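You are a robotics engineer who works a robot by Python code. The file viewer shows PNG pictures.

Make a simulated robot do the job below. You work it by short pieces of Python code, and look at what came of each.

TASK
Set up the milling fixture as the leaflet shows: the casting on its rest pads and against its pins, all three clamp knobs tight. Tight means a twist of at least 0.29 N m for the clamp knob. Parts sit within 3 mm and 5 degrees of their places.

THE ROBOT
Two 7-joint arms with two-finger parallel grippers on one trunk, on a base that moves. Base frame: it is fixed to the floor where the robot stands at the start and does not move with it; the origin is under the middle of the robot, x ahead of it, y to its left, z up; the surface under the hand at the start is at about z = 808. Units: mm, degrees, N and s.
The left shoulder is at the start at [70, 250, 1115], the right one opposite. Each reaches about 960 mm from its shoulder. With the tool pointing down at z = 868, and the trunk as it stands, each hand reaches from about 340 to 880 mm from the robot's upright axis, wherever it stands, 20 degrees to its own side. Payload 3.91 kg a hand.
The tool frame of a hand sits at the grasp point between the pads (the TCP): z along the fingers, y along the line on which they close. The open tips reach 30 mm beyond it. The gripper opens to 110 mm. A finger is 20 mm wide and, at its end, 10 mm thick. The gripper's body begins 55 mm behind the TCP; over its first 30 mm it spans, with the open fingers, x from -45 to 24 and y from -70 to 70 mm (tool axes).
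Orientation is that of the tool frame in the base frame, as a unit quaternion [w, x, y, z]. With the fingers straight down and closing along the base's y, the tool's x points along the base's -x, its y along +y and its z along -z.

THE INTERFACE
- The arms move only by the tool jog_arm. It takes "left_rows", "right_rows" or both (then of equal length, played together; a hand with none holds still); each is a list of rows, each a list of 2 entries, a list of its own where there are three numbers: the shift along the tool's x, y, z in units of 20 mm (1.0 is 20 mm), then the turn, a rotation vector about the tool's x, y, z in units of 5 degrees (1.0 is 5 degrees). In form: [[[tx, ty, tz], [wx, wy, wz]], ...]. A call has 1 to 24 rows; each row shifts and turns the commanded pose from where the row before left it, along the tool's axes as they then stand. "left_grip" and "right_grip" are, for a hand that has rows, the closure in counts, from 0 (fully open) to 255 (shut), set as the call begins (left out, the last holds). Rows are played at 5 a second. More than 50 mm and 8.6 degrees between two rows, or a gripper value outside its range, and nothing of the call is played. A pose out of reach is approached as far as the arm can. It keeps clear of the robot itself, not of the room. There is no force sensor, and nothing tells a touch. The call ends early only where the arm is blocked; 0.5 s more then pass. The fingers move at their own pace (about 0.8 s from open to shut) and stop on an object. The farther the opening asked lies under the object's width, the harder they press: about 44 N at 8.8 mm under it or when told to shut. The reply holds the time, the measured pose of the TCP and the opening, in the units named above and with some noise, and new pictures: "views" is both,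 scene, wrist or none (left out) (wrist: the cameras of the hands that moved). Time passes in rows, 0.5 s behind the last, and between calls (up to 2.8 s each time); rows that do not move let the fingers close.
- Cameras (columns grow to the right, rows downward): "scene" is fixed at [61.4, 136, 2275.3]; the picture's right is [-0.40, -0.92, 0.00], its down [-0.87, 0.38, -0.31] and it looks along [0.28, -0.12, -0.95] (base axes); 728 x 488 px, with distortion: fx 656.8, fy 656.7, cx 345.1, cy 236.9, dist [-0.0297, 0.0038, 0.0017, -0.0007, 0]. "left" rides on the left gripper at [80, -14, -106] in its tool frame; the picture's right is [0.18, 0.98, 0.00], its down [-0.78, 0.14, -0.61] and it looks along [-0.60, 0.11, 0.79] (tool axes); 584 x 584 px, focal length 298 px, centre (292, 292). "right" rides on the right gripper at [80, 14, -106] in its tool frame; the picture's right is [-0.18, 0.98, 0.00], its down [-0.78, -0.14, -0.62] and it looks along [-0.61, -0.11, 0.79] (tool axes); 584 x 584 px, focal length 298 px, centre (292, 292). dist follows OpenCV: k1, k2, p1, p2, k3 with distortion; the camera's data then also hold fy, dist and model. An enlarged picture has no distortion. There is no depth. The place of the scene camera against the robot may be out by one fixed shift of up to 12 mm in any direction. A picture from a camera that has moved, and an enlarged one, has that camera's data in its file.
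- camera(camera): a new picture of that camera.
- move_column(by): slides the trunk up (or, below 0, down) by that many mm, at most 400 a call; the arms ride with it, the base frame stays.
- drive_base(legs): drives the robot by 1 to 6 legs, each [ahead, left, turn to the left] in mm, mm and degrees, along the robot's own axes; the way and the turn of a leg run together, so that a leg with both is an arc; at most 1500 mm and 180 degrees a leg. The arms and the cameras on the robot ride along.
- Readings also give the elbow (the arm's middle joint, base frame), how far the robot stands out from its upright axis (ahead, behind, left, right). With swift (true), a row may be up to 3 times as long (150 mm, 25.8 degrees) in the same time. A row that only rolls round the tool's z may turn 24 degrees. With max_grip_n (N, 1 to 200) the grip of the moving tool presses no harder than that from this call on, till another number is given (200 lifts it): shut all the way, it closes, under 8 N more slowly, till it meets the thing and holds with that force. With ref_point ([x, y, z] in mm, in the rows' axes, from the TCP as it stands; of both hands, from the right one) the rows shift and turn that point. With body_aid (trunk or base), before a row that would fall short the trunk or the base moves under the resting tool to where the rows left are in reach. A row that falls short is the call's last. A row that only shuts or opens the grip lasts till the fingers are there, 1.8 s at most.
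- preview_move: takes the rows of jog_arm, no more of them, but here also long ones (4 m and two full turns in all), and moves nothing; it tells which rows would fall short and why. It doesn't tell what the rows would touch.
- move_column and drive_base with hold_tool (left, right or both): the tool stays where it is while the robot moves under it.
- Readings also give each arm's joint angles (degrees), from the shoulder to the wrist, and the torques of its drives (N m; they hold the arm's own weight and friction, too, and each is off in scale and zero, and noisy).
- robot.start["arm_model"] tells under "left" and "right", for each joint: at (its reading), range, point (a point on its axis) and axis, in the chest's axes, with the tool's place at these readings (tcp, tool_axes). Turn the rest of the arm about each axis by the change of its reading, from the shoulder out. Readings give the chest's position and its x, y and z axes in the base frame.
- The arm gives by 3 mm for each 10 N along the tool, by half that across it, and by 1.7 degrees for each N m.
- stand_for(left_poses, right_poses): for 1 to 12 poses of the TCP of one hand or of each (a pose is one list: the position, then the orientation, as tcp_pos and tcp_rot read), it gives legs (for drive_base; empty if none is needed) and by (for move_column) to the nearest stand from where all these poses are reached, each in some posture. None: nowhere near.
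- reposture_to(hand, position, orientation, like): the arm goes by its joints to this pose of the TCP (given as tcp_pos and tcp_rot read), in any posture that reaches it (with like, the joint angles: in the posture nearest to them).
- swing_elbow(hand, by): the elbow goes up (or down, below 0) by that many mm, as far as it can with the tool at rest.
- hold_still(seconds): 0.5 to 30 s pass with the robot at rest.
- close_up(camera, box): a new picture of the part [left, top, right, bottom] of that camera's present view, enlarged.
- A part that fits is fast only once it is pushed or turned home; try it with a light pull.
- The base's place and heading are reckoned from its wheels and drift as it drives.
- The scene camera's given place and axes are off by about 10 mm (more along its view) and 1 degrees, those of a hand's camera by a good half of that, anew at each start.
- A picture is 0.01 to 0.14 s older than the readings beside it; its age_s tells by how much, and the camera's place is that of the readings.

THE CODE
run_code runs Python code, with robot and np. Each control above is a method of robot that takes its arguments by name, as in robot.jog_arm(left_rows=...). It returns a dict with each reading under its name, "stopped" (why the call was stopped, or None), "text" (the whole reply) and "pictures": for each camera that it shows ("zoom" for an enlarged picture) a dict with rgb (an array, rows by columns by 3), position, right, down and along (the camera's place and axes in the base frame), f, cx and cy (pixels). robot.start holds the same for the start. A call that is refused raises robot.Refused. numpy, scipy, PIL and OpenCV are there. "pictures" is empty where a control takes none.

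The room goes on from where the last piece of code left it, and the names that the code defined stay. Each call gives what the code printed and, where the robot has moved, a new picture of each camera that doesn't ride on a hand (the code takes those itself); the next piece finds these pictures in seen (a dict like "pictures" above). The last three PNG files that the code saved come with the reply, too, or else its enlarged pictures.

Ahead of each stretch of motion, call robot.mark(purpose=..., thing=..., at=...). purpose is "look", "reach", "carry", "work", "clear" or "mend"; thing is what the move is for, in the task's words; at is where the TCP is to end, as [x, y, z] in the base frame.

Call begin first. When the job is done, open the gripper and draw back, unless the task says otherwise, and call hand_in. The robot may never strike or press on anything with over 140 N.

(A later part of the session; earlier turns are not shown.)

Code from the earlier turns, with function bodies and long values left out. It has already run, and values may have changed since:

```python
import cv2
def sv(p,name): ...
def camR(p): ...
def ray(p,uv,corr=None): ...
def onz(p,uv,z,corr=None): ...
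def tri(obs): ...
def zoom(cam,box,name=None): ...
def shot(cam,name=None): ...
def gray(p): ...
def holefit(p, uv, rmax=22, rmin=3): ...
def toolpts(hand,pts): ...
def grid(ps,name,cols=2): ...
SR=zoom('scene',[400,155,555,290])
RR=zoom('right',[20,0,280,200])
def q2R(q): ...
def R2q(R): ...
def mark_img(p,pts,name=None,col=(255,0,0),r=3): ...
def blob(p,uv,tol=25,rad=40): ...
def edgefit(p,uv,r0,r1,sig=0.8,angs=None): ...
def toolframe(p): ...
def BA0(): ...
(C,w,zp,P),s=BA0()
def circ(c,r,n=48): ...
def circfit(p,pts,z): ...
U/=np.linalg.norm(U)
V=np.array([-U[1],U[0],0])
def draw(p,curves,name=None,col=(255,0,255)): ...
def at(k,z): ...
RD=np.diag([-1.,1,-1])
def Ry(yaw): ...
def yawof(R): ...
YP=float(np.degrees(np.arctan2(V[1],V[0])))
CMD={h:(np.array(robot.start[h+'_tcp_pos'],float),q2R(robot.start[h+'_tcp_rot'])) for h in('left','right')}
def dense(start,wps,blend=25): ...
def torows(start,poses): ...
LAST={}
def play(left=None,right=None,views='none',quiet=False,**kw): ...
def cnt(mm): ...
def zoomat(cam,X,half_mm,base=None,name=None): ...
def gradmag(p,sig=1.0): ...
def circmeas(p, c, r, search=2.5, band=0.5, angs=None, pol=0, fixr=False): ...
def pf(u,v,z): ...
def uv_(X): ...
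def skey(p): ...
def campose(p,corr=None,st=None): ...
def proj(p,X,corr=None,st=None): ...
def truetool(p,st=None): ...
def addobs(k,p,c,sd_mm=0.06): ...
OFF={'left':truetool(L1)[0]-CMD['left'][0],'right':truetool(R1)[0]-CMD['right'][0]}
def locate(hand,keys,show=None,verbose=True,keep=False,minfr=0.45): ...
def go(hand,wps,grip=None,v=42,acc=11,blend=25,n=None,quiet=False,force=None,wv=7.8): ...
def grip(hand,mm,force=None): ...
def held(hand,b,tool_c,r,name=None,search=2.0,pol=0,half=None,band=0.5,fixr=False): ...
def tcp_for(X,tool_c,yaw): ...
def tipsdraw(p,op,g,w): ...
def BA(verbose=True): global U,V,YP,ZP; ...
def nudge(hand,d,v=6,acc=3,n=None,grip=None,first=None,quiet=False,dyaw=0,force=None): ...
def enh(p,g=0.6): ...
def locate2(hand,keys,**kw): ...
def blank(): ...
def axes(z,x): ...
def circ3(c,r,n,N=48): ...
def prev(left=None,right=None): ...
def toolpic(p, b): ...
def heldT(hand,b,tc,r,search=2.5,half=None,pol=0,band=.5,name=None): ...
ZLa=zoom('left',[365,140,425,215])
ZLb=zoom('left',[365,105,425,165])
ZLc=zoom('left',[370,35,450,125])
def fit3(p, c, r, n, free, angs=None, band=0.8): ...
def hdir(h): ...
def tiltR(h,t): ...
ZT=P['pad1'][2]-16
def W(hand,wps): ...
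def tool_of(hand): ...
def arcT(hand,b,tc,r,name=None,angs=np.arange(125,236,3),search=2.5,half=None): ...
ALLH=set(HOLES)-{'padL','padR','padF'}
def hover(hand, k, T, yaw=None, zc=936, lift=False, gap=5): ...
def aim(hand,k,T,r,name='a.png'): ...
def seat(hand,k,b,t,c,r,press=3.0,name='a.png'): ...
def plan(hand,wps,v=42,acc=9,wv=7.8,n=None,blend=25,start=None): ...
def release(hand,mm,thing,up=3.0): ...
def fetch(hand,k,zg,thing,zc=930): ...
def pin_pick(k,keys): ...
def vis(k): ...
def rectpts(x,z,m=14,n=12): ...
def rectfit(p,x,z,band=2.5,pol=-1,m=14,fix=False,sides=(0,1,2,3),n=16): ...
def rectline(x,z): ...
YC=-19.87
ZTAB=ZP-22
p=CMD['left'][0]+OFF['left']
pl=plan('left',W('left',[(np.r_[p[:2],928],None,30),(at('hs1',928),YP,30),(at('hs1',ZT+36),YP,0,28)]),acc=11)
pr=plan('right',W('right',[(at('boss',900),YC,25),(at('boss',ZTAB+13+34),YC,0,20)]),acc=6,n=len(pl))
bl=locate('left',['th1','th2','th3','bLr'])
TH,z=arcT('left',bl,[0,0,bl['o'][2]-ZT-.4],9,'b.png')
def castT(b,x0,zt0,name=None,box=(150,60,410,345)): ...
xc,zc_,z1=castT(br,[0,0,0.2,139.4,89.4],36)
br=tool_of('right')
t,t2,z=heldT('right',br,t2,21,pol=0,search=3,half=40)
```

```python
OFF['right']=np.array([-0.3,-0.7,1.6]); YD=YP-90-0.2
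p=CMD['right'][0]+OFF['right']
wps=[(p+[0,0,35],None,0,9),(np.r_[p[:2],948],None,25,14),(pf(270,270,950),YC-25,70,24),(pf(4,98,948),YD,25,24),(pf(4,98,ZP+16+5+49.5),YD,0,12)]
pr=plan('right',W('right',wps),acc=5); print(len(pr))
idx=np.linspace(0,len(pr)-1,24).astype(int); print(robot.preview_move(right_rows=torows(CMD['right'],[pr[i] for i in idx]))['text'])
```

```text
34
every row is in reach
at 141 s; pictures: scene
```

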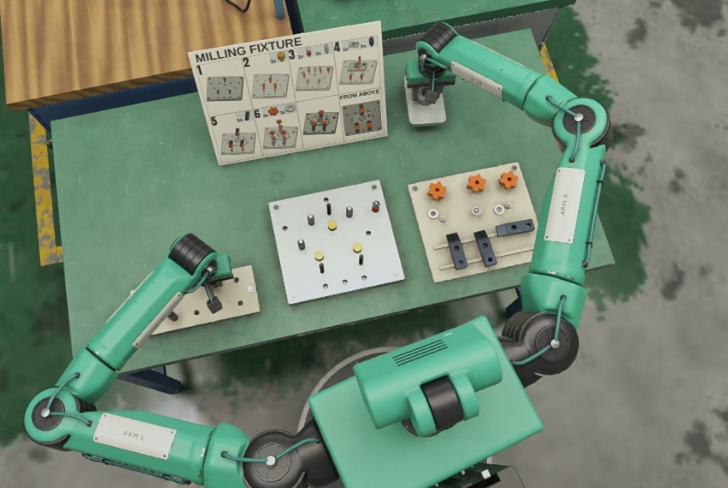

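```python
wps=[(p+[0,0,25],None,0,10),(np.r_[p[:2],948],None,30,18),(pf(270,270,950),YC-25,70,30),(pf(4,98,944),YD,0,30)]
pr=plan('right',W('right',wps),acc=6); print(len(pr))
if len(pr)>24: pr=plan('right',W('right',wps),acc=6,n=24)
play(right=pr)
EXTRA=[]
br=locate('right',['farL','heelL','nearM','heelR','heelF'],'b.png',keep=True); xc2,zc2,z2=castT(br,xc,zc_); shot('right','a.png')
def cast_world(b,x,zt):
    F=b['Rt']@RD; c=b['o']+F@np.r_[x[:2],-zt]; a=F@hdir(x[2]); return uv_(c),float(np.degrees(np.arctan2(a@V,a@U)))
print(cast_world(br,xc2,zc2))
```

```text
25
t=147.2 right n=24 cmd [476.3  -38.87 942.4 ] -102.4 read [476.5 -40.9 944.8] open 43.6 J [118.1, 20.6, -117.9, 114.0, -71.2, 64.9, 4.8] T [29.57, 0.93, 12.68, -3.04, -0.03, -0.01, -0.07]
  loc right ['heelL', 'nearM', 'heelR', 'heelF'] rms 0.02 st [-0.07 -0.29  0.35 -0.02  0.01 -0.04] 
   true [476.47 -40.3  944.38] yaw -102.17 tilt [-0.05  0.12] true-cmd [ 0.17 -1.43  1.98]
  casting [ 0.14 -0.05  0.04] 35.46 [0, 16, 6, 8]
(array([  4.68,  98.51, 908.92]), 0.09096219621716663)
at 147 s; pictures: scene, b.png, a.png
```

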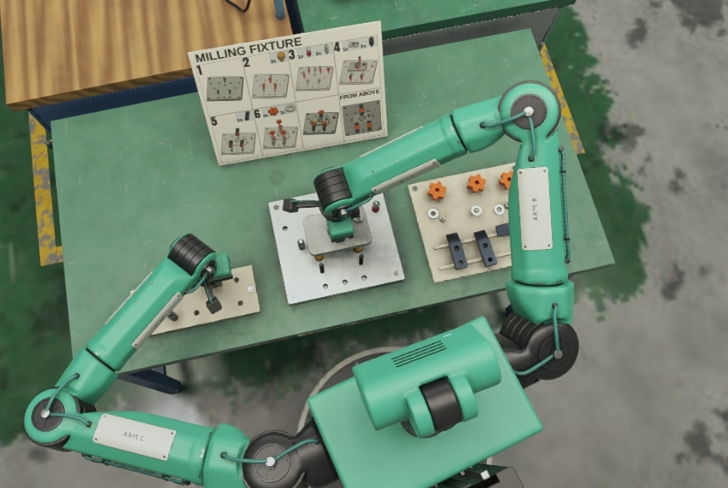

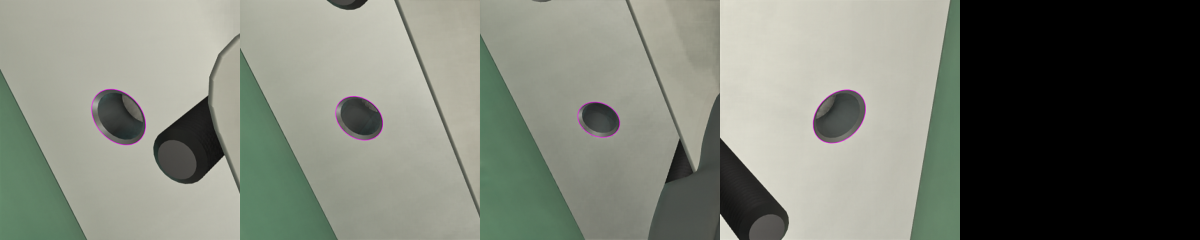

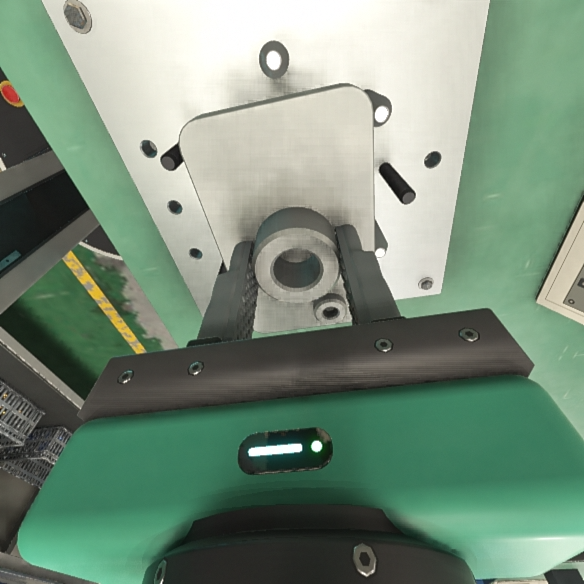

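```python
OFF['right']=br['o']-CMD['right'][0]
cu=cast_world(br,xc2,36.0)[0]; o=br['o']; dz=ZP+29-cu[2]
robot.mark(purpose='carry',thing='casting',at=[481,-36,890])
go('right',[(o+U*(3-cu[0])+V*(99-cu[1])+[0,0,dz+1.0],YD-.09,2,12),(o+U*(-0.4-cu[0])+V*(102.5-cu[1])+[0,0,dz+0.3],YD-.09,0,2)],acc=4)
br=locate('right',['farL','heelL','nearM','heelR','heelF']); xc2,zc2,z2=castT(br,xc,zc_); print(cast_world(br,xc2,zc2)); shot('right','a.png')
zoom('scene',[285,190,390,275],'b.png')
```

```text
t=149.4 right n=10 cmd [481.27 -34.75 888.81] -102.5 read [480.1 -36.7 891.7] open 43.6 J [113.8, 18.1, -121.5, 112.7, -76.2, 60.7, 7.4] T [30.71, 0.67, 12.75, -2.49, -0.13, 0.04, -0.11]
  loc right ['heelL', 'nearM', 'heelR', 'heelF'] rms 0.01 st [-1.16  1.2   1.35  0.01 -0.02 -0.05] 
   true [480.71 -36.31 891.84] yaw -102.74 tilt [-0.09 -0.01] true-cmd [-0.56 -1.56  3.02]
  casting [ 0.14 -0.07  0.03] 35.26 [0, 16, 6, 13]
(array([ -0.03, 101.79, 856.58]), -0.490626474387539)
at 149 s; pictures: scene, a.png, b.png
```

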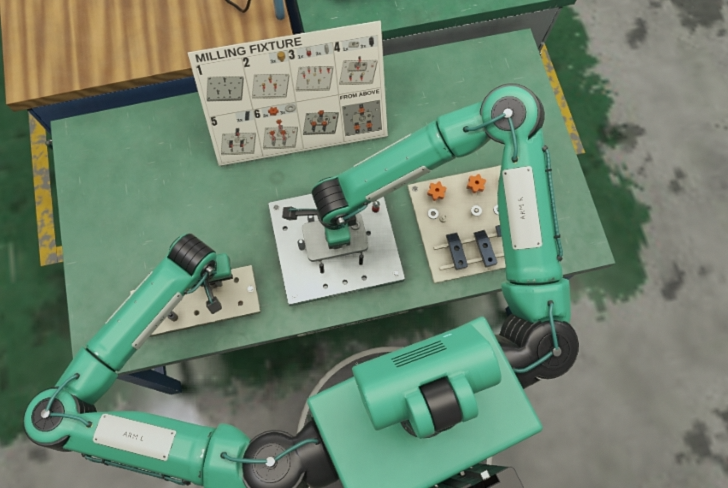

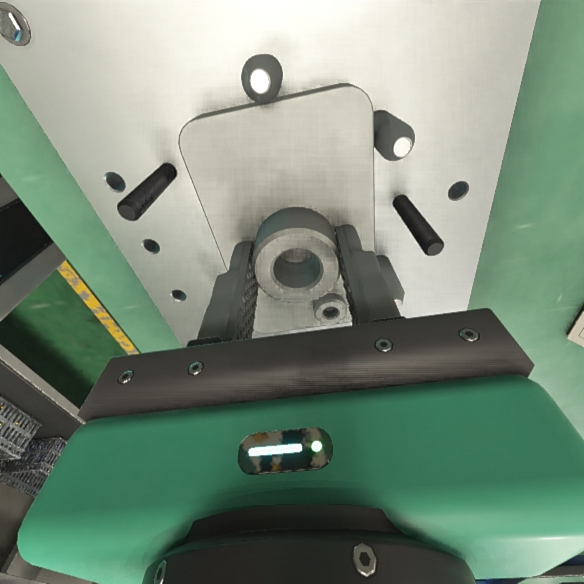

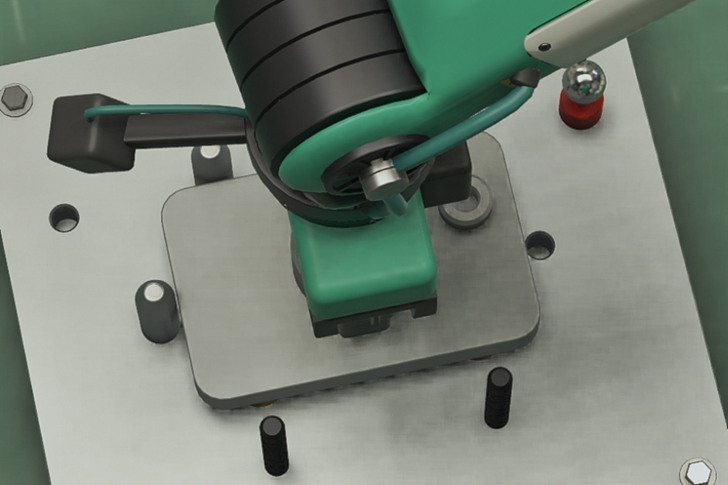

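```python
robot.mark(purpose='work',thing='casting',at=[481,-36,890])
nudge('right',-U*0.5+V*1.0+[0,0,-3.0],first=-U*0.5+V*1.0+[0,0,-.5],dyaw=0.45,n=3)
br=locate('right',['farL','heelL','nearM','heelR','heelF']); xc2,zc2,z2=castT(br,xc,zc_); print(cast_world(br,xc2,zc2))
za=zoom('right',[220,45,310,135]); zb=zoom('right',[340,85,430,175]); grid([za,zb],'a.png')
```

```text
t=150.2 right n=3 cmd [482.35 -34.47 885.81] -102.1 read [481.5 -35.9 891.6] open 43.6 J [113.6, 18.0, -121.5, 112.4, -76.3, 60.8, 6.8] T [26.37, 0.67, 9.96, -2.58, -0.43, -0.22, -0.14]
  loc right ['heelL', 'nearM', 'heelR', 'heelF'] rms 0.01 st [-0.95  0.22  1.8  -0.   -0.02 -0.1 ] 
   true [481.65 -35.54 891.71] yaw -102.25 tilt [ 0.09 -0.12] true-cmd [-0.7  -1.07  5.9 ]
  casting [ 0.14 -0.07  0.03] 35.24 [0, 16, 6, 13]
(array([ -0.93, 102.68, 856.47]), -0.001976418055660708)
at 150 s; pictures: scene, a.png
```

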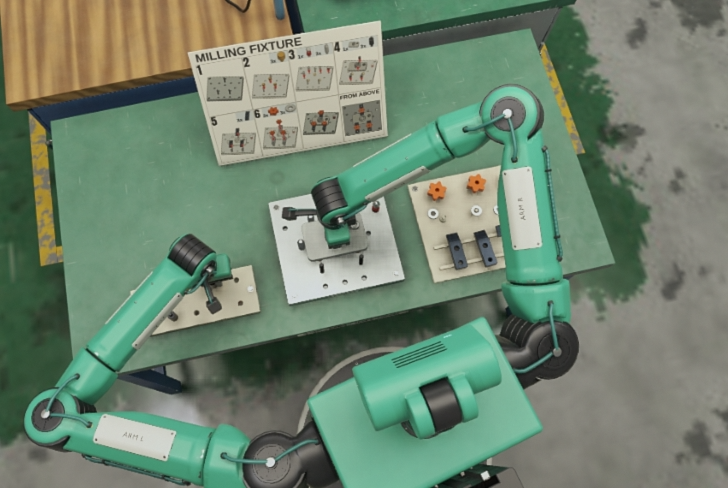

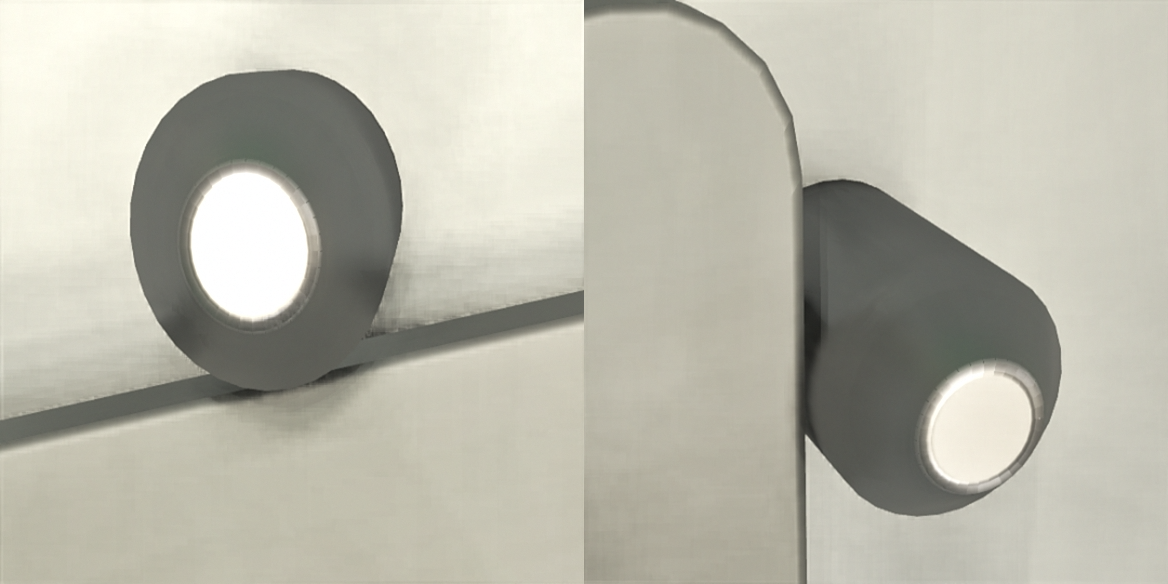

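```python
for k,z in(('sideL',za),('pinL',zb)):
    c,r_,sd,fr=circmeas(z,P[k]+[0,0,44],3.35,search=2,pol=-1); print(k,uv_(c)-uv_(P[k]),r_,fr)
zs=zoom('scene',[285,205,385,272],'b.png')
x,nn=rectfit(zs,[*pf(0,102,0)[:2],YP-90,139.4,89.4],ZP+29,band=2,pol=0); print(uv_(np.r_[x[:2],0]),x[2:],nn)
```

```text
sideL [-0.54  0.04 44.  ] 3.4410399753810395 0.8055555555555556
pinL [ 0.12  0.43 44.  ] 3.3955293743377215 0.8055555555555556
[ -0.68 102.65   0.  ] [-102.15  139.49   88.16] [16, 14, 3, 16]
at 150 s; pictures: b.png
```

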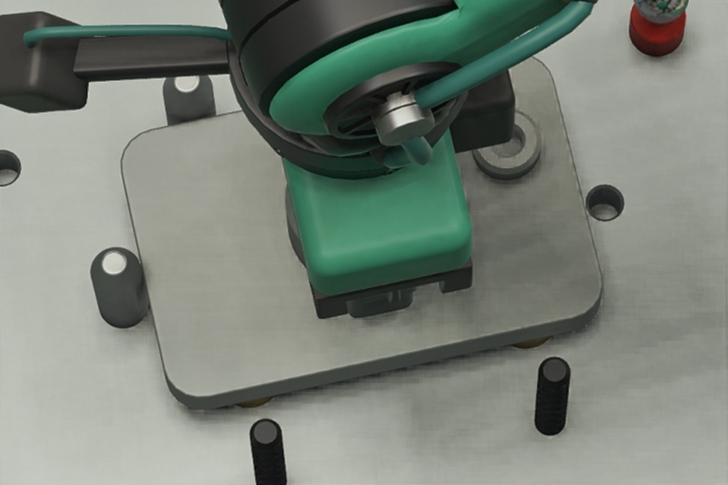

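```python
SS=zoom('scene',[430,215,510,285],'a.png')
grid([ZLc,ZLb,ZLa,RR],'b.png')
```

```text
at 150 s; pictures: a.png, b.png
```

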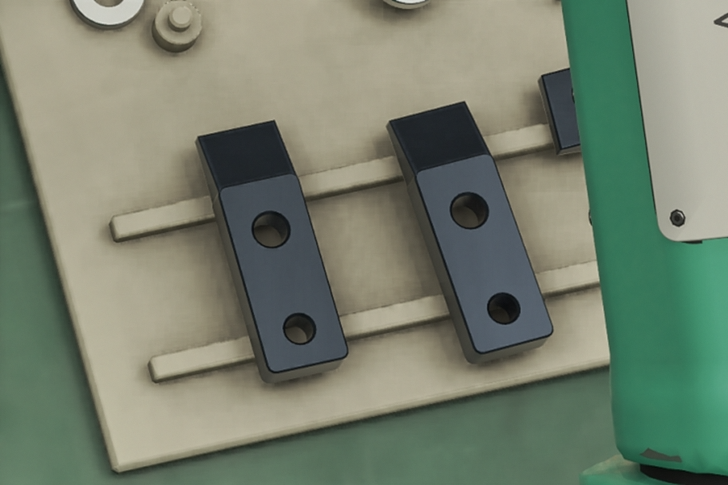

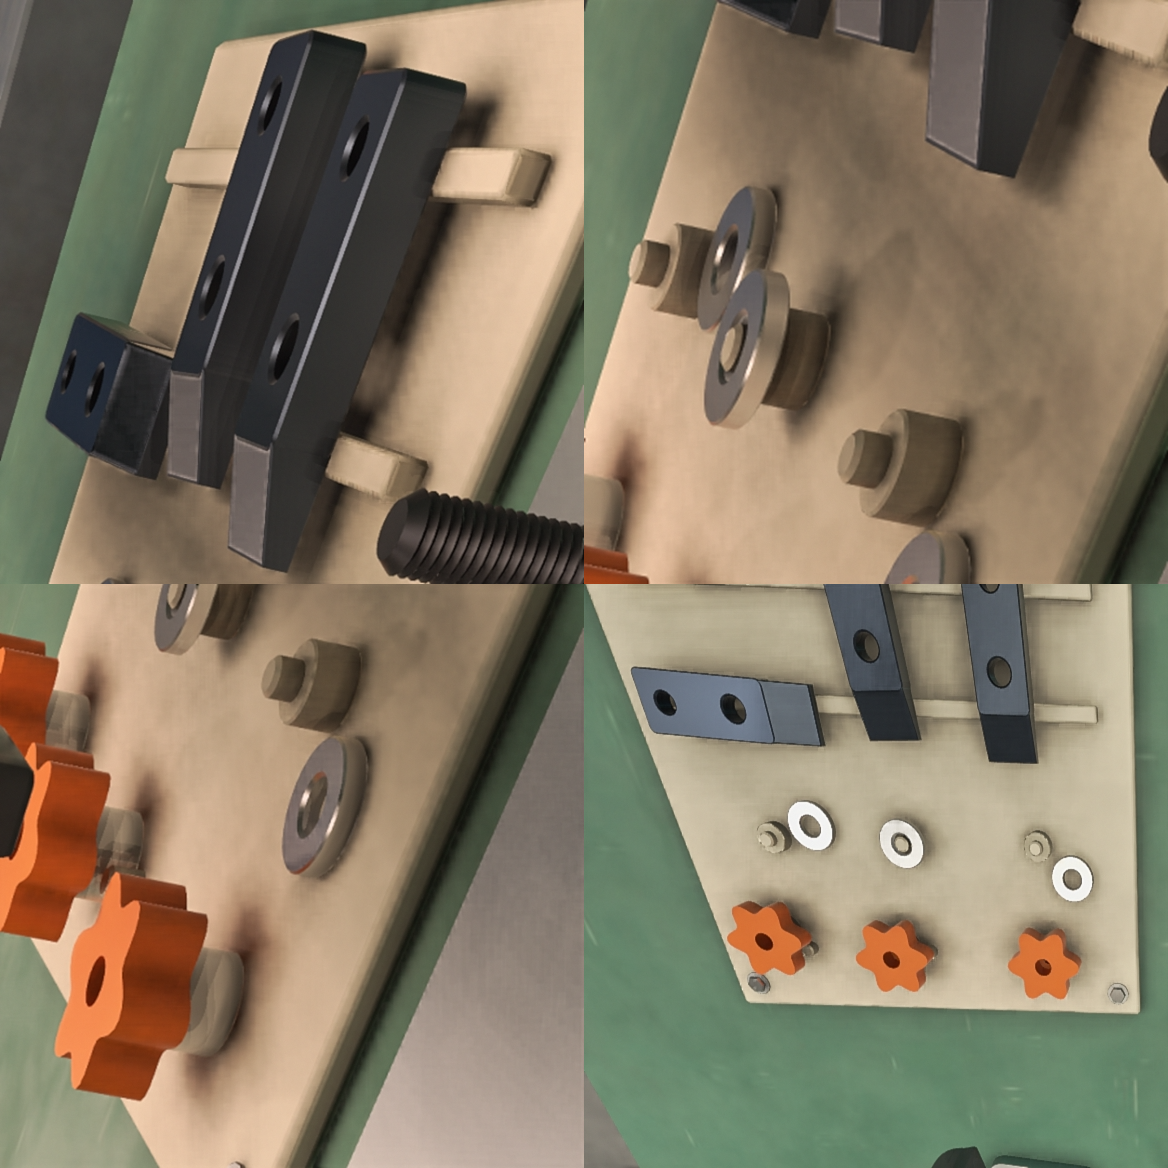

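```python
F={'s1a':[(SS,(271.5,229.5)),(ZLc,(283,349)),(RR,(415,88))],'s1b':[(SS,(299.5,328.5)),(ZLc,(354,149))],
's2a':[(SS,(469,210.5)),(ZLc,(211,286)),(RR,(283,62))],'s2b':[(SS,(504,308.5)),(ZLc,(270,106))],
's3a':[(SR,(493.5,260)),(ZLc,(95,390)),(RR,(149,124))],'s3b':[(SR,(547,251.5)),(ZLc,(68,372)),(RR,(81,118))],
's1 noseL top':[(SS,(199,137)),(ZLc,(264,567)),(RR,(454,178))],'s1 noseR top':[(SS,(275,121)),(ZLc,(229,548)),(RR,(406,178))],
's1 bevelL':[(SS,(219,190)),(ZLc,(271,447)),(RR,(445,131))],'s1 tailL top':[(SS,(267,374)),(ZLc,(405,69))],
's3 nose far':[(SR,(429,255)),(RR,(236,161)),(ZLc,(140,476))],'s3 nose near':[(SR,(439,294)),(RR,(229,101)),(ZLc,(172,360))],
's3 bev far':[(SR,(466,246)),(RR,(189,159)),(ZLc,(92,453))],'s3 bev near':[(SR,(474,285)),(RR,(177,95)),(ZLc,(128,343))],
'rail':[(SS,(112,217)),(ZLc,(404,460))],'peg1':[(SR,(240.5,224)),(RR,(451.5,265)),(ZLa,(272,93))],
'w1_':[(SR,(203.7,211)),(RR,(488.3,295.2)),(ZLa,(312,222))],'k1_':[(SR,(218.5,126.4)),(RR,(459.3,383.5)),(ZLa,(96,398))]}
for k,l in F.items():
    X,e=tri(l); print(k,uv_(X),e)
    if len(k)==3: P[k]=X
for a in('s1','s2','s3'):
    d=P[a+'a']-P[a+'b']; print(a,np.linalg.norm(d),np.degrees(np.arctan2(d[1],d[0])),d[2])
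print(uv_(onz(ZLc,(289,570),820)))
for k in('w1','w2','w3','k1','k2','k3'): print(k,P[k],uv_(P[k]))
```

```text
s1a [267.71  20.93 830.56] [0.09, 0.05, 0.06]
s1b [267.53 -13.88 830.59] [0.05, 0.05]
s2a [333.3   12.84 830.95] [0.21, 0.2, 0.1]
s2b [335.32 -21.89 830.4 ] [0.02, 0.02]
s3a [411.05  40.5  830.63] [0.49, 0.16, 0.48]
s3b [446.33  38.87 830.67] [0.22, 0.08, 0.27]
s1 noseL top [254.    59.45 822.33] [0.67, 0.25, 0.72]
s1 noseR top [280.81  59.75 822.25] [0.31, 0.03, 0.31]
s1 bevelL [254.42  38.02 830.17] [0.14, 0.16, 0.02]
s1 tailL top [252.82 -26.49 831.11] [0.08, 0.08]
s3 nose far [374.23  55.56 821.08] [0.43, 0.45, 0.12]
s3 nose near [370.73  28.87 823.16] [1.52, 1.65, 0.44]
s3 bev far [396.33  54.35 829.71] [0.35, 0.46, 0.19]
s3 bev near [393.15  27.74 830.03] [0.73, 0.81, 0.4]
rail [219.77  37.02 815.67] [3.55, 3.55]
peg1 [259.37 102.1  823.9 ] [0.42, 0.28, 0.17]
w1_ [240.34 119.69 813.51] [0.07, 0.18, 0.11]
k1_ [259.74 166.95 837.41] [0.05, 0.05, 0.02]
s1 34.813600673583736 -12.515124405971568 -0.024051440456560158
s2 34.79392868348697 -8.893636296577741 0.5466476653838299
s3 35.322793103663756 75.13084717226839 -0.038403128461027336
[244.55  58.42 820.  ]
w1 [ 446.81 -274.87  814.82] [240.14 119.29 814.82]
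w2 [ 408.61 -368.11  824.38] [339.36 101.69 824.38]
w3 [ 390.49 -422.    814.37] [395.87  95.39 814.37]
k1 [ 488.89 -303.78  838.7 ] [259.48 166.54 838.7 ]
k2 [ 467.06 -398.53  837.3 ] [356.72 165.26 837.3 ]
k3 [ 442.   -472.13  837.82] [433.95 156.34 837.82]
at 150 s; pictures: none, as the robot has not moved
```

```python
release('right',60,'casting',up=2.5)
def strap_grasp(a):
    d=P[a+'a']-P[a+'b']; d[2]=0; d/=np.linalg.norm(d); return P[a+'a']-d*9,float(np.degrees(np.arctan2(d[1],d[0])))
g1,y1=strap_grasp('s1'); ZS=830.6
OFF['right']=np.array([-0.4,-0.9,2.7]); OFF['left']=np.array([0.2,0.6,1.8])
TH=np.array([TH[0],0,TH[2]-0.5]); tg=tcp_for(at('heelR',ZP+.4+19),TH,YP)
robot.mark(purpose='carry',thing='heel post (right hand: to the first strap)',at=[float(x) for x in np.round(tg)])
p=CMD['left'][0]+np.array([0.5,1.4,2.5]); q=CMD['right'][0]+OFF['right']
pl=plan('left',W('left',[(p+[0,0,50],None,0,10),(np.r_[p[:2],942],None,25,18),(np.r_[tg[:2],942],YP,35,30),(tg,YP,0,24)]),acc=7)
pr=plan('right',W('right',[(np.r_[q[:2],945],None,20),(np.r_[g1[:2],935],y1,30),(np.r_[g1[:2],ZS+20],y1,0,25)]),acc=10); print(len(pl),len(pr))
play(left=pl,right=pr)
EXTRA=[]; ALLH=set(['heelF','farL','heelL','nearM','heelR','sideR'])
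b,t,c=aim('left','heelR',TH,9); shot('right','b.png')
```

```text
t=151.0 right n=1 cmd [482.35 -34.47 888.31] -102.1 read [483.7 -34.7 890.9] open 59.5 J [113.6, 18.0, -121.5, 112.4, -76.3, 60.8, 6.8] T [29.01, 0.16, 11.48, -2.17, 0.01, 0.13, 0.05]
24 20
t=155.1 left n=24 cmd [371.87 -59.57 879.04] -12.2 read [424.7  69.3 940.6] open 16.7 J [88.4, 31.2, -85.4, 124.4, -89.1, 93.9, -99.0] T [23.09, 1.85, 10.6, -1.67, 0.09, 0.03, 0.1]
t=155.1 right n=24 cmd [ 336.46 -278.14  847.9 ] -12.5 read [ 350.1 -259.8  933. ] open 59.5 J [121.4, 64.5, -122.4, 144.3, -85.4, 77.4, -85.0] T [15.09, -5.42, 9.03, -1.45, 0.01, 0.05, -0.04]
  loc left ['farL', 'heelL', 'nearM'] rms 0.02 st [-0.41 -0.31  0.68  0.01 -0.03 -0.08] 
   true [425.54  69.65 941.17] yaw -12.24 tilt [-0.19  0.03] true-cmd [ 53.67 129.22  62.13]
  arc in tool [ 0.71 -0.01 35.94] fr 0.49
  off hole [ 53.18 128.67  79.74]
at 155 s; pictures: scene, a.png, b.png
```

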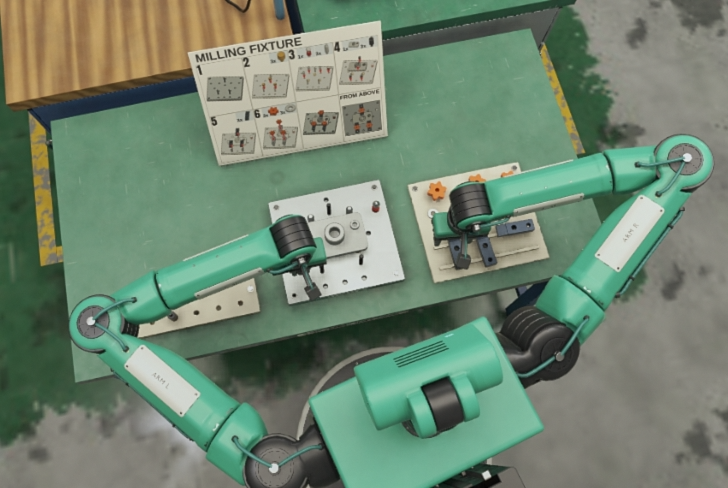

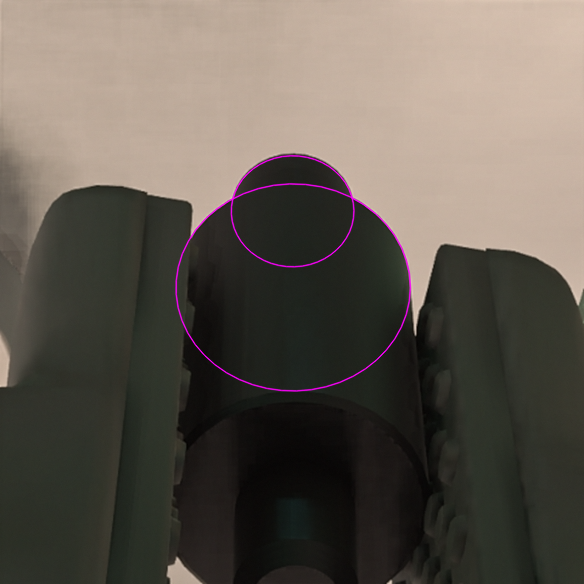

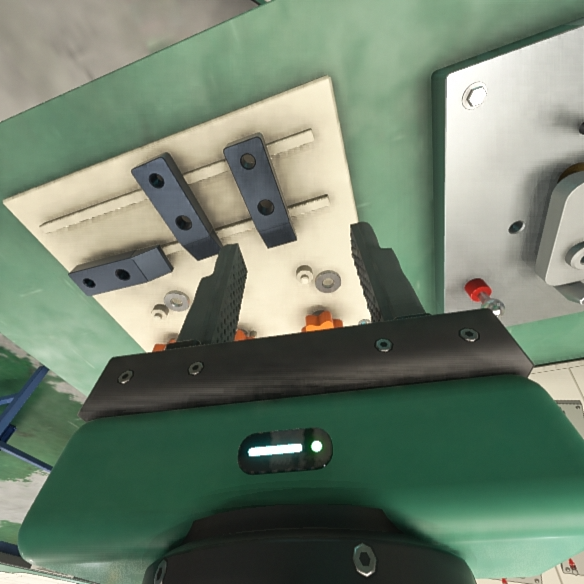

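```python
print(LAST['text'])
print([ (i+1,np.round(p[0],1).tolist()) for i,p in enumerate(pl) if 13<i<19]); print([ (i+1,np.round(p[0],1).tolist()) for i,p in enumerate(pr) if 13<i<19])
g2_,y2=strap_grasp('s2'); g3_,y3=strap_grasp('s3'); print(g1,g2_,g3_)
poses=[list(np.r_[g[:2],z])+R2q(Ry(y)) for g,y in((g1,y1),(g2_,y2),(g3_,y3-180)) for z in(850,935)]
print(robot.stand_for(right_poses=[[float(x) for x in p] for p in poses])['text'])
```

```text
t: 155.1
left_tcp_pos: [424.7, 69.3, 940.6]
left_tcp_rot: [-0.001, 0.107, 0.994, 0.0]
left_opening: 16.7
left_joint angles: [88.4, 31.2, -85.4, 124.4, -89.1, 93.9, -99.0]
left_joint torques: [23.09, 1.85, 10.6, -1.67, 0.09, 0.03, 0.1]
left_elbow: [423.7, 440.1, 1107.3]
right_tcp_pos: [350.1, -259.8, 933.0]
right_tcp_rot: [0.0, 0.169, 0.986, 0.001]
right_opening: 59.5
right_joint angles: [121.4, 64.5, -122.4, 144.3, -85.4, 77.4, -85.0]
right_joint torques: [15.09, -5.42, 9.03, -1.45, 0.01, 0.05, -0.04]
right_elbow: [237.1, -602.9, 1201.5]
right hand out of reach, approached as far as the arm can: row 15 (row 15: joint 4 at its end (1 is at the shoulder); short by 11.0 mm and 6.0 degrees)
left joints allow a turn about the tool's z of: [70.0, -270.0]
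right joints allow a turn about the tool's z of: [250.0, -80.0]
trunk travel left (down, up): [-550.0, 390.0]
robot x, y, heading: [1.9, 0.8, -0.2]
stands out: [492.0, 290.0, 508.0, 679.0]
chest position: [4.2, -0.6, 1113.4]
chest axes: [[1.0, -0.0001, -0.0033], [0.0001, 1.0, 0.0006], [0.0033, -0.0006, 1.0]]
[(15, [425.1, 69.9, 940.2]), (16, [414.1, 43.2, 940.2]), (17, [403.1, 16.4, 940.2]), (18, [392.1, -10.4, 940.2]), (19, [381.5, -36.0, 939.4])]
[(15, [343.7, -266.0, 929.9]), (16, [337.3, -276.8, 914.6]), (17, [336.5, -278.1, 890.2]), (18, [336.5, -278.1, 868.1]), (19, [336.5, -278.1, 853.9])]
[ 336.06 -279.04  830.56] [ 314.17 -341.99  830.95] [ 331.32 -433.92  830.63]
legs: [[0.0, 75.0, 0.0]]
by: 0.0
at 155 s; pictures: scene
```

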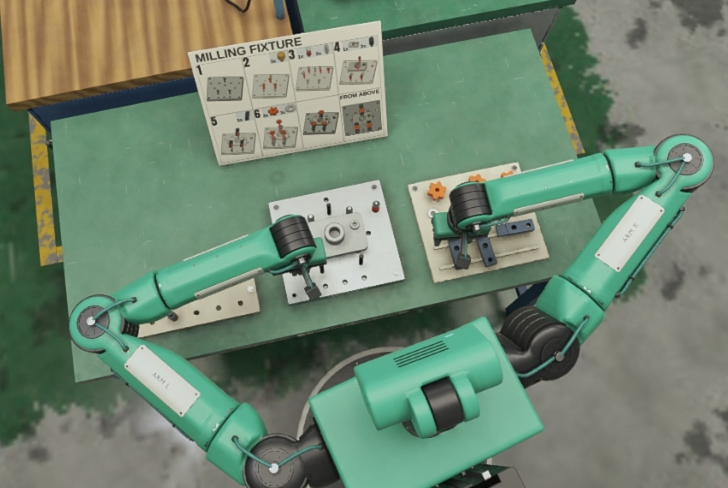

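```python
robot.mark(purpose='reach',thing='clamp strap',at=[350,-260,933])
r=robot.move_column(by=160,hold_tool='both'); print(r['text']); LAST.clear(); LAST.update(r)
b=locate('left',vis('heelR')); br=locate('right',['heelR','sideR','nearM'])
```

```text
t: 158.2
left_tcp_pos: [424.3, 69.2, 940.3]
left_tcp_rot: [-0.001, 0.107, 0.994, 0.0]
left_opening: 16.7
left_joint angles: [74.6, 30.8, -97.3, 120.1, -109.3, 83.8, -101.0]
left_joint torques: [21.54, 1.41, 9.63, 2.8, 0.12, 0.15, 0.11]
left_elbow: [409.8, 436.9, 1176.2]
right_tcp_pos: [350.4, -260.2, 932.7]
right_tcp_rot: [-0.001, 0.169, 0.986, 0.0]
right_opening: 59.5
right_joint angles: [99.3, 58.2, -133.1, 138.0, -114.6, 63.4, -76.6]
right_joint torques: [18.89, -1.2, 8.35, 2.45, 0.08, 0.16, -0.06]
right_elbow: [292.0, -583.1, 1296.3]
trunk travel left (down, up): [-710.0, 230.0]
robot x, y, heading: [1.9, 0.8, -0.2]
stands out: [491.0, 290.0, 507.0, 662.0]
chest position: [4.3, -0.7, 1274.8]
chest axes: [[1.0, 0.0, -0.0034], [0.0, 1.0, 0.0007], [0.0034, -0.0007, 1.0]]
  loc left ['farL', 'heelL', 'nearM'] rms 0.02 st [-0.37 -0.23  0.49  0.01 -0.03 -0.07] 
   true [425.23  69.62 940.71] yaw -12.25 tilt [-0.16  0.03] true-cmd [ 53.36 129.19  61.68]
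  loc right ['sideR'] rms 0.0 st [ 0.66 -0.36  0.35  0.   -0.01 -0.01] 
   true [ 350.44 -259.13  932.99] yaw -19.46 tilt [-0.15  0.1 ] true-cmd [13.97 19.01 85.09]
at 158 s; pictures: scene, 661_zoom.png, 662_zoom.png, 664_zoom.png
```

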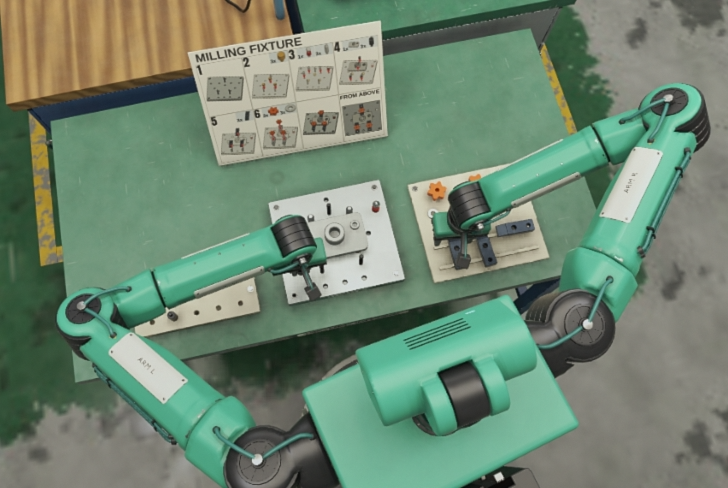

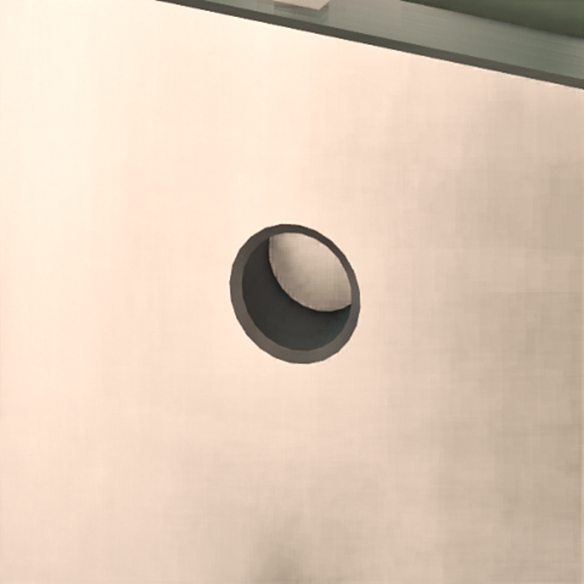

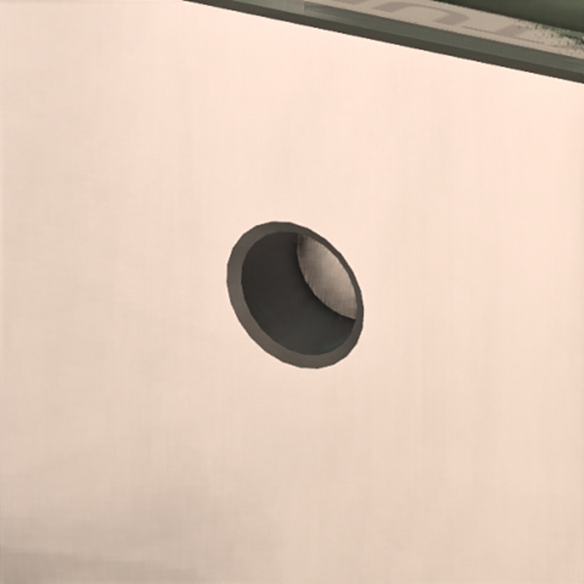

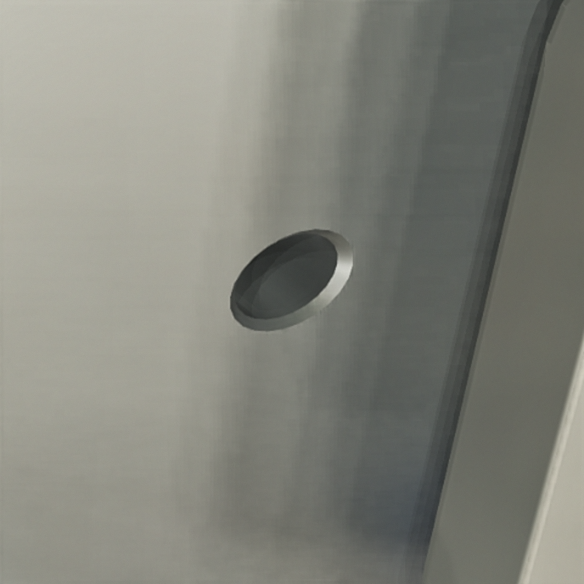

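```python
CMD['left']=(b['o'].copy(),b['Rt'].copy()); CMD['right']=(br['o'].copy(),br['Rt'].copy()); OFF['left']=np.zeros(3); OFF['right']=np.zeros(3)
RT1=zoom('right',[60,230,200,340]); RT2=zoom('right',[280,245,360,335]); RT3=zoom('right',[120,120,310,270]); grid([RT1,RT2,RT3],'b.png',3)
ims=[]
for k,r0 in(('s1a',6.4),('s1b',5.4),('s2a',6.4),('s2b',5.4),('s3a',6.4),('s3b',5.4)):
    z=zoomat('right',P[k],12,br); c,r_,sd,fr=circmeas(z,np.r_[P[k][:2],ZS],r0,band=.7); print(k,c-P[k],round(r_,2),fr); ims.append(cv2.resize(draw(z,[circ(c,r_)]),(240,240)))
grid(ims,'c.png',6)
TH=t.copy(); TH[1]=0; tg=tcp_for(at('heelR',ZP+.4+20),TH,YP)
robot.mark(purpose='carry',thing='heel post (right hand: to the first strap)',at=[float(x) for x in np.round(tg)])
pl=plan('left',W('left',[(np.r_[tg[:2],941],YP,25,30),(tg,YP,0,24)]),acc=7)
pr=plan('right',W('right',[(np.r_[g1[:2],900],y1,25),(np.r_[g1[:2],ZS+22],y1,0,20)]),acc=7); print(len(pl),len(pr))
def ok(left=None,right=None):
    a={}; N=max(len(x) for x in(left,right) if x)
    for h,ps in(('left',left),('right',right)):
        if ps: a[h+'_rows']=torows(CMD[h],list(ps)+[ps[-1]]*(N-len(ps)))
    tx=robot.preview_move(**a)['text']
    if 'every row' not in tx: print(tx); return False
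    return True
if ok(pl,pr):
    play(left=pl,right=pr,right_grip=cnt(44)); b,t,c=aim('left','heelR',TH,9)
```

```text
s1a [0.3  0.2  0.04] 6.53 1.0
s1b [0.16 0.   0.01] 5.54 0.8472222222222222
s2a [ 0.4  -0.21 -0.35] 6.52 0.9583333333333334
s2b [0.35 0.21 0.2 ] 5.53 1.0
s3a [ 0.34  0.06 -0.03] 6.52 0.9861111111111112
s3b [ 0.53  0.44 -0.07] 5.52 0.9861111111111112
11 7
t=160.8 left n=11 cmd [372.24 -59.01 881.84] -12.2 read [373.4 -60.2 881.2] open 16.7 J [68.3, 10.4, -101.7, 110.3, -116.1, 83.7, -88.5] T [20.57, -1.64, 9.28, 2.59, 0.18, -0.01, -0.02]
t=160.8 right n=11 cmd [ 336.06 -279.04  852.6 ] -12.5 read [ 334.7 -279.1  852.2] open 43.3 J [78.3, 62.5, -123.9, 132.5, -127.4, 63.3, -86.5] T [16.42, 2.11, 7.6, 2.87, -0.05, 0.09, -0.02]
  loc left ['heelL', 'nearM'] rms 0.03 st [-0.04  0.51 -0.72  0.01 -0.   -0.02] 
   true [372.95 -58.47 881.61] yaw -12.11 tilt [0.23 0.05] true-cmd [ 0.71  0.54 -0.23]
  arc in tool [ 0.74 -0.02 35.94] fr 0.89
  off hole [ 0.82  0.55 20.17]
at 161 s; pictures: scene, b.png, c.png, a.png
```

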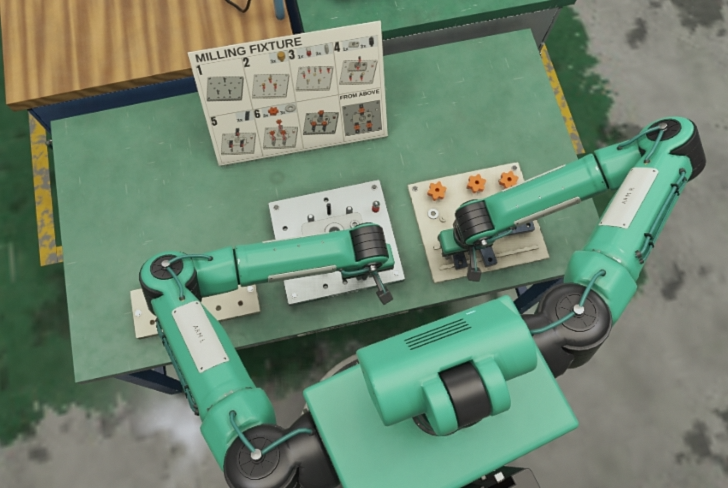

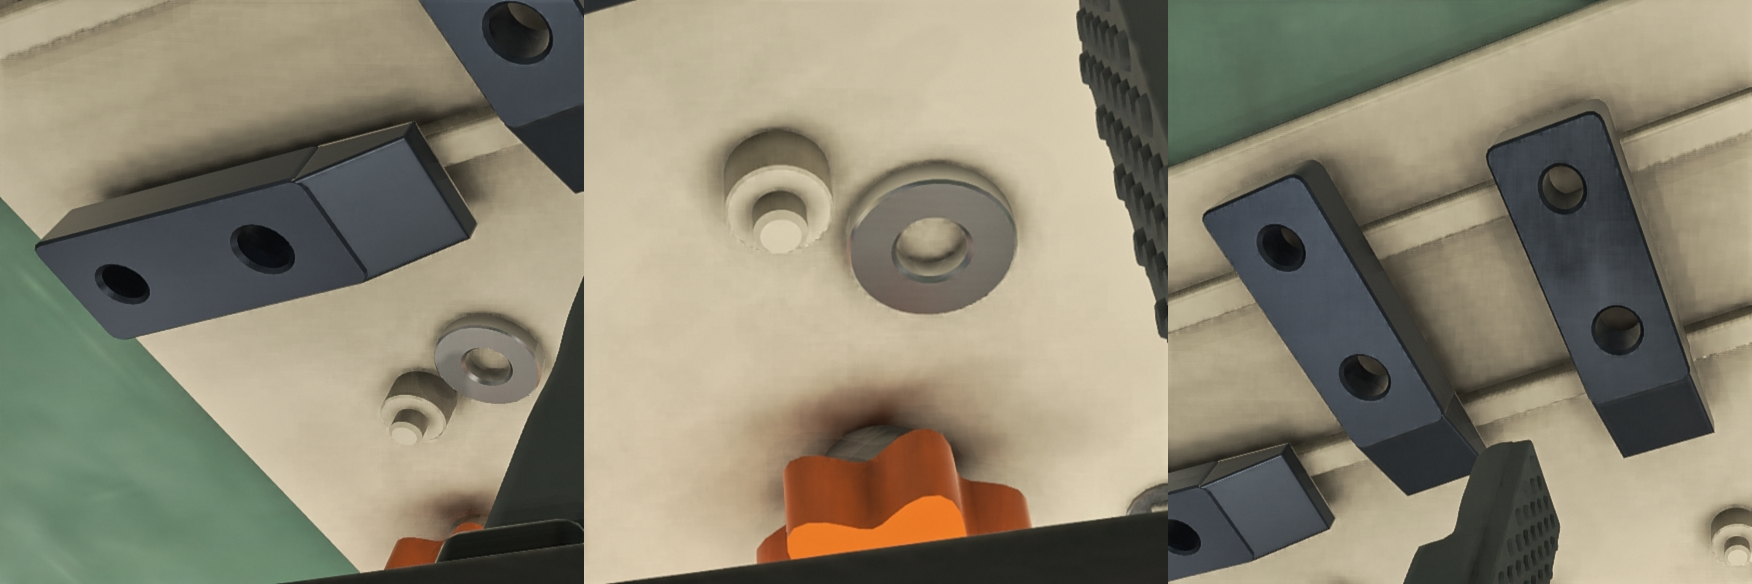

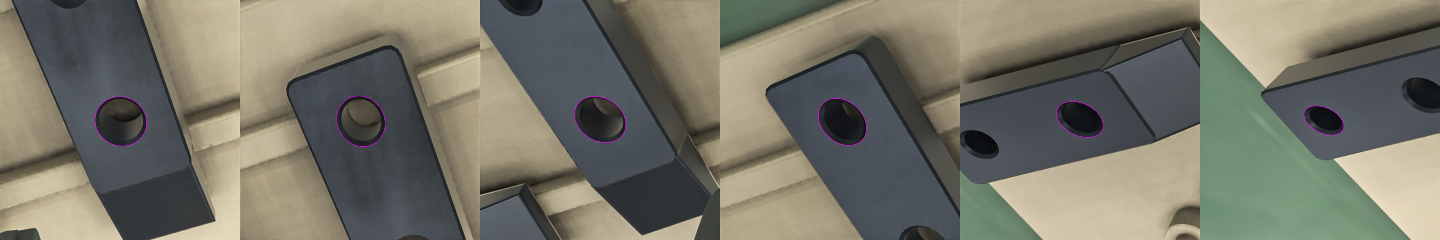

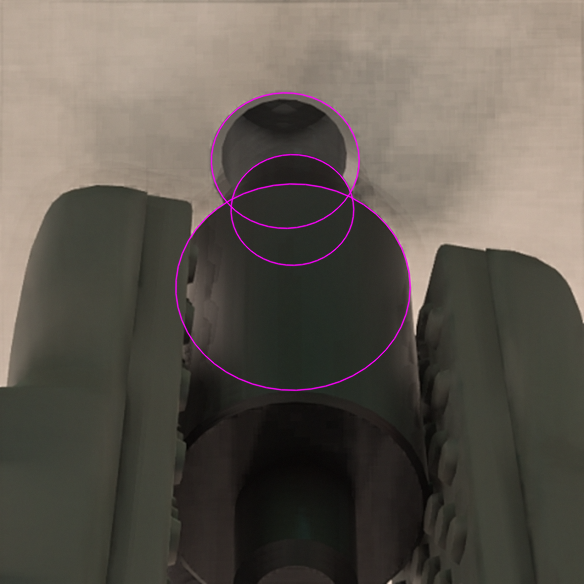

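```python
_play=play
def play(left=None,right=None,**kw):
    if max(len(x) for x in(left,right) if x)>3 and not ok(left,right): raise RuntimeError('not in reach')
    r=_play(left=left,right=right,**kw)
    if r['stopped'] or 'out of reach' in r['text']: print(r['text']); raise RuntimeError('ended early')
    return r
b,gap=seat('left','heelR',b,t,c,9,press=3.0,name='b.png')
def post_pick(k,keys):
    OFF['left']=np.array([0.3,0.4,0.0]); fetch('left',k,ZT+36,'heel post',zc=932)
    b=locate('left',keys); tt,t2,z=heldT('left',b,[0,0,b['o'][2]-ZT-28.6],9,search=3,half=24,name='c.png')
    if np.abs(tt[:2]).max()>3: return None
    grip('left',0)
    if not 15.5<LAST['left_opening']<18.5: return None
    b=locate('left',keys); T,z=arcT('left',b,[tt[0],0,b['o'][2]-ZT-.4],9,search=1.5); T[1]=0; return T
if abs(gap)<1.0:
    ALLH.discard('heelR'); release('left',32,'heel post')
    TH=post_pick('hs2',['th1','th2','th3'])
    if TH is not None:
        robot.mark(purpose='carry',thing='heel post',at=[float(x) for x in np.round(at('heelF',ZP+36))])
        OFF['left']=np.array([0.5,0.4,0.2]); hover('left','heelF',TH,zc=944,lift=True)
        b,t,c=aim('left','heelF',TH,9)
```

```text
t=162.1 left n=6 cmd [371.42 -59.56 859.07] -12.2 read [372.1 -60.7 861.2] open 16.7 J [66.9, 10.1, -103.1, 108.6, -117.7, 82.2, -89.0] T [17.92, -1.83, 7.47, 0.95, -0.05, -0.34, 0.08]
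  loc left ['heelL', 'nearM'] rms 0.01 st [-0.15  0.38  0.32  0.01 -0.   -0.01] 
   true [371.71 -59.17 862.36] yaw -12.22 tilt [0.17 0.  ] true-cmd [0.29 0.39 3.29]
  arc in tool [ 0.75  0.   35.94] fr 0.95
  seated at [-0.46 -0.15  0.52]
t=163.5 left n=1 cmd [371.42 -59.56 862.07] -12.2 read [371.7 -60.4 861. ] open 31.6 J [66.9, 10.2, -103.2, 108.8, -117.7, 82.2, -88.9] T [21.37, -1.06, 9.79, 2.63, 0.01, 0.07, 0.05]
t=168.3 left n=18 cmd [521.79 353.02 856.45] -12.2 read [523.  353.8 858.3] open 31.6 J [71.6, 60.0, -100.6, 102.9, -106.3, 66.4, -145.0] T [19.16, 5.47, 10.11, 1.25, 0.18, 0.06, 0.11]
  loc left ['th1', 'th2', 'th3'] rms 0.07 st [ 0.11 -0.47 -1.16 -0.04  0.   -0.01] 
   true [522.65 353.13 856.97] yaw -12.17 tilt [0.1  0.11] true-cmd [0.86 0.12 0.53]
  in tool [0.9  0.01 7.93] r 8.927 fr 0.82 by size [0.23 0.14 8.91]
t=169.0 left n=1 cmd [521.79 353.02 856.45] -12.2 read [522.8 353.8 858.5] open 16.6 J [71.6, 60.1, -100.5, 102.9, -106.3, 66.5, -145.0] T [18.42, 5.75, 9.37, 1.1, -0.04, 0.11, 0.13]
  loc left ['th1', 'th2', 'th3'] rms 0.05 st [ 0.06 -0.36 -1.01 -0.04  0.    0.03] 
   true [522.39 353.3  857.34] yaw -12.13 tilt [0.04 0.08] true-cmd [0.6  0.29 0.9 ]
  arc in tool [ 1.19 -0.09 36.5 ] fr 0.84
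t=174.9 left n=24 cmd [580.84 -58.68 895.73] -12.2 read [581.1 -56.8 895.5] open 0.1 J [74.5, 7.8, -96.6, 78.7, -104.0, 78.6, -118.8] T [26.47, -1.48, 10.3, 0.63, 0.01, 0.05, -0.01]
t=175.6 left n=2 cmd [580.84 -58.68 881.19] -12.2 read [581.6 -57.9 881.6] open 0.1 J [73.4, 7.4, -97.2, 77.5, -104.6, 77.5, -119.4] T [27.31, -0.63, 10.12, 1.31, 0.03, -0.04, 0.05]
  loc left ['farL'] rms 0.0 st [-0.16  1.48  0.73  0.01  0.   -0.  ] 
   true [581.77 -57.66 882.11] yaw -12.16 tilt [-0.01  0.13] true-cmd [0.93 1.03 0.91]
  arc in tool [-0.36 -1.39 36.5 ] fr 0.24
  off hole [ 1.65 -0.97 20.11]
at 176 s; pictures: scene, b.png, c.png, a.png
```

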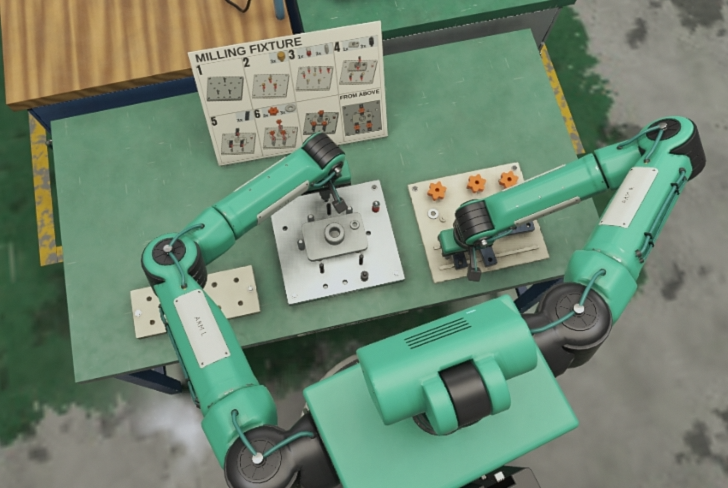

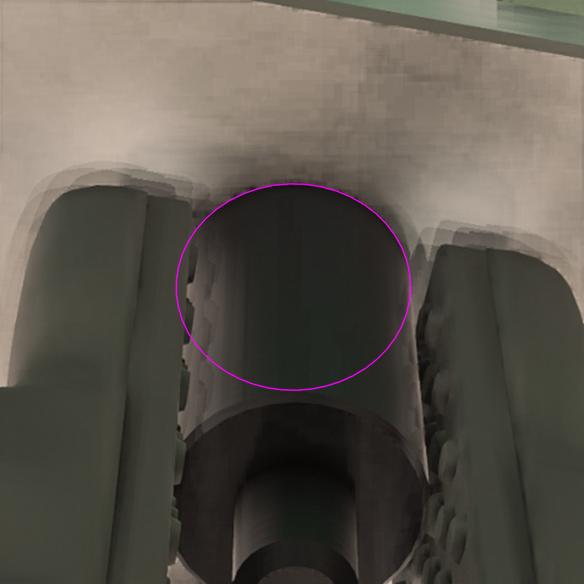

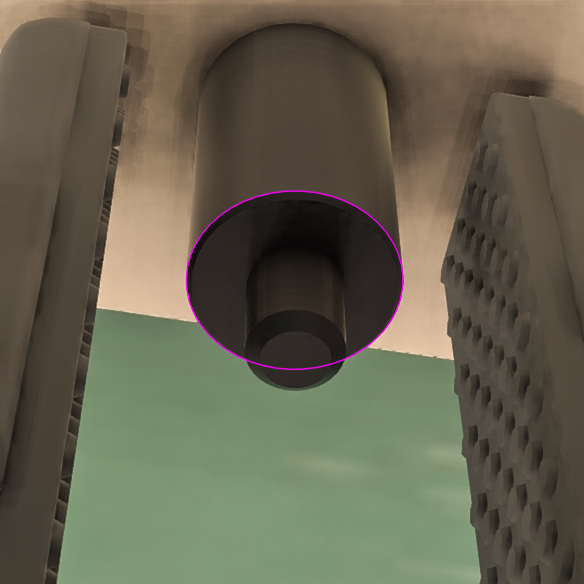

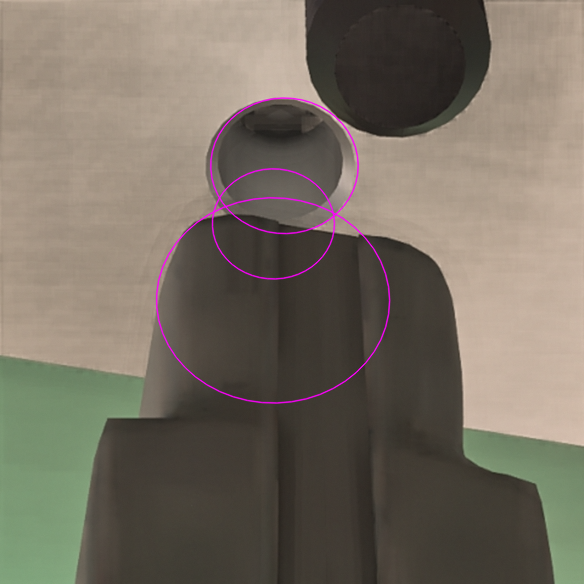

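```python
zoom('scene',[70,170,340,360],'a.png'); shot('left','b.png'); shot('right','c.png')
```

```text
at 176 s; pictures: a.png, b.png, c.png
```

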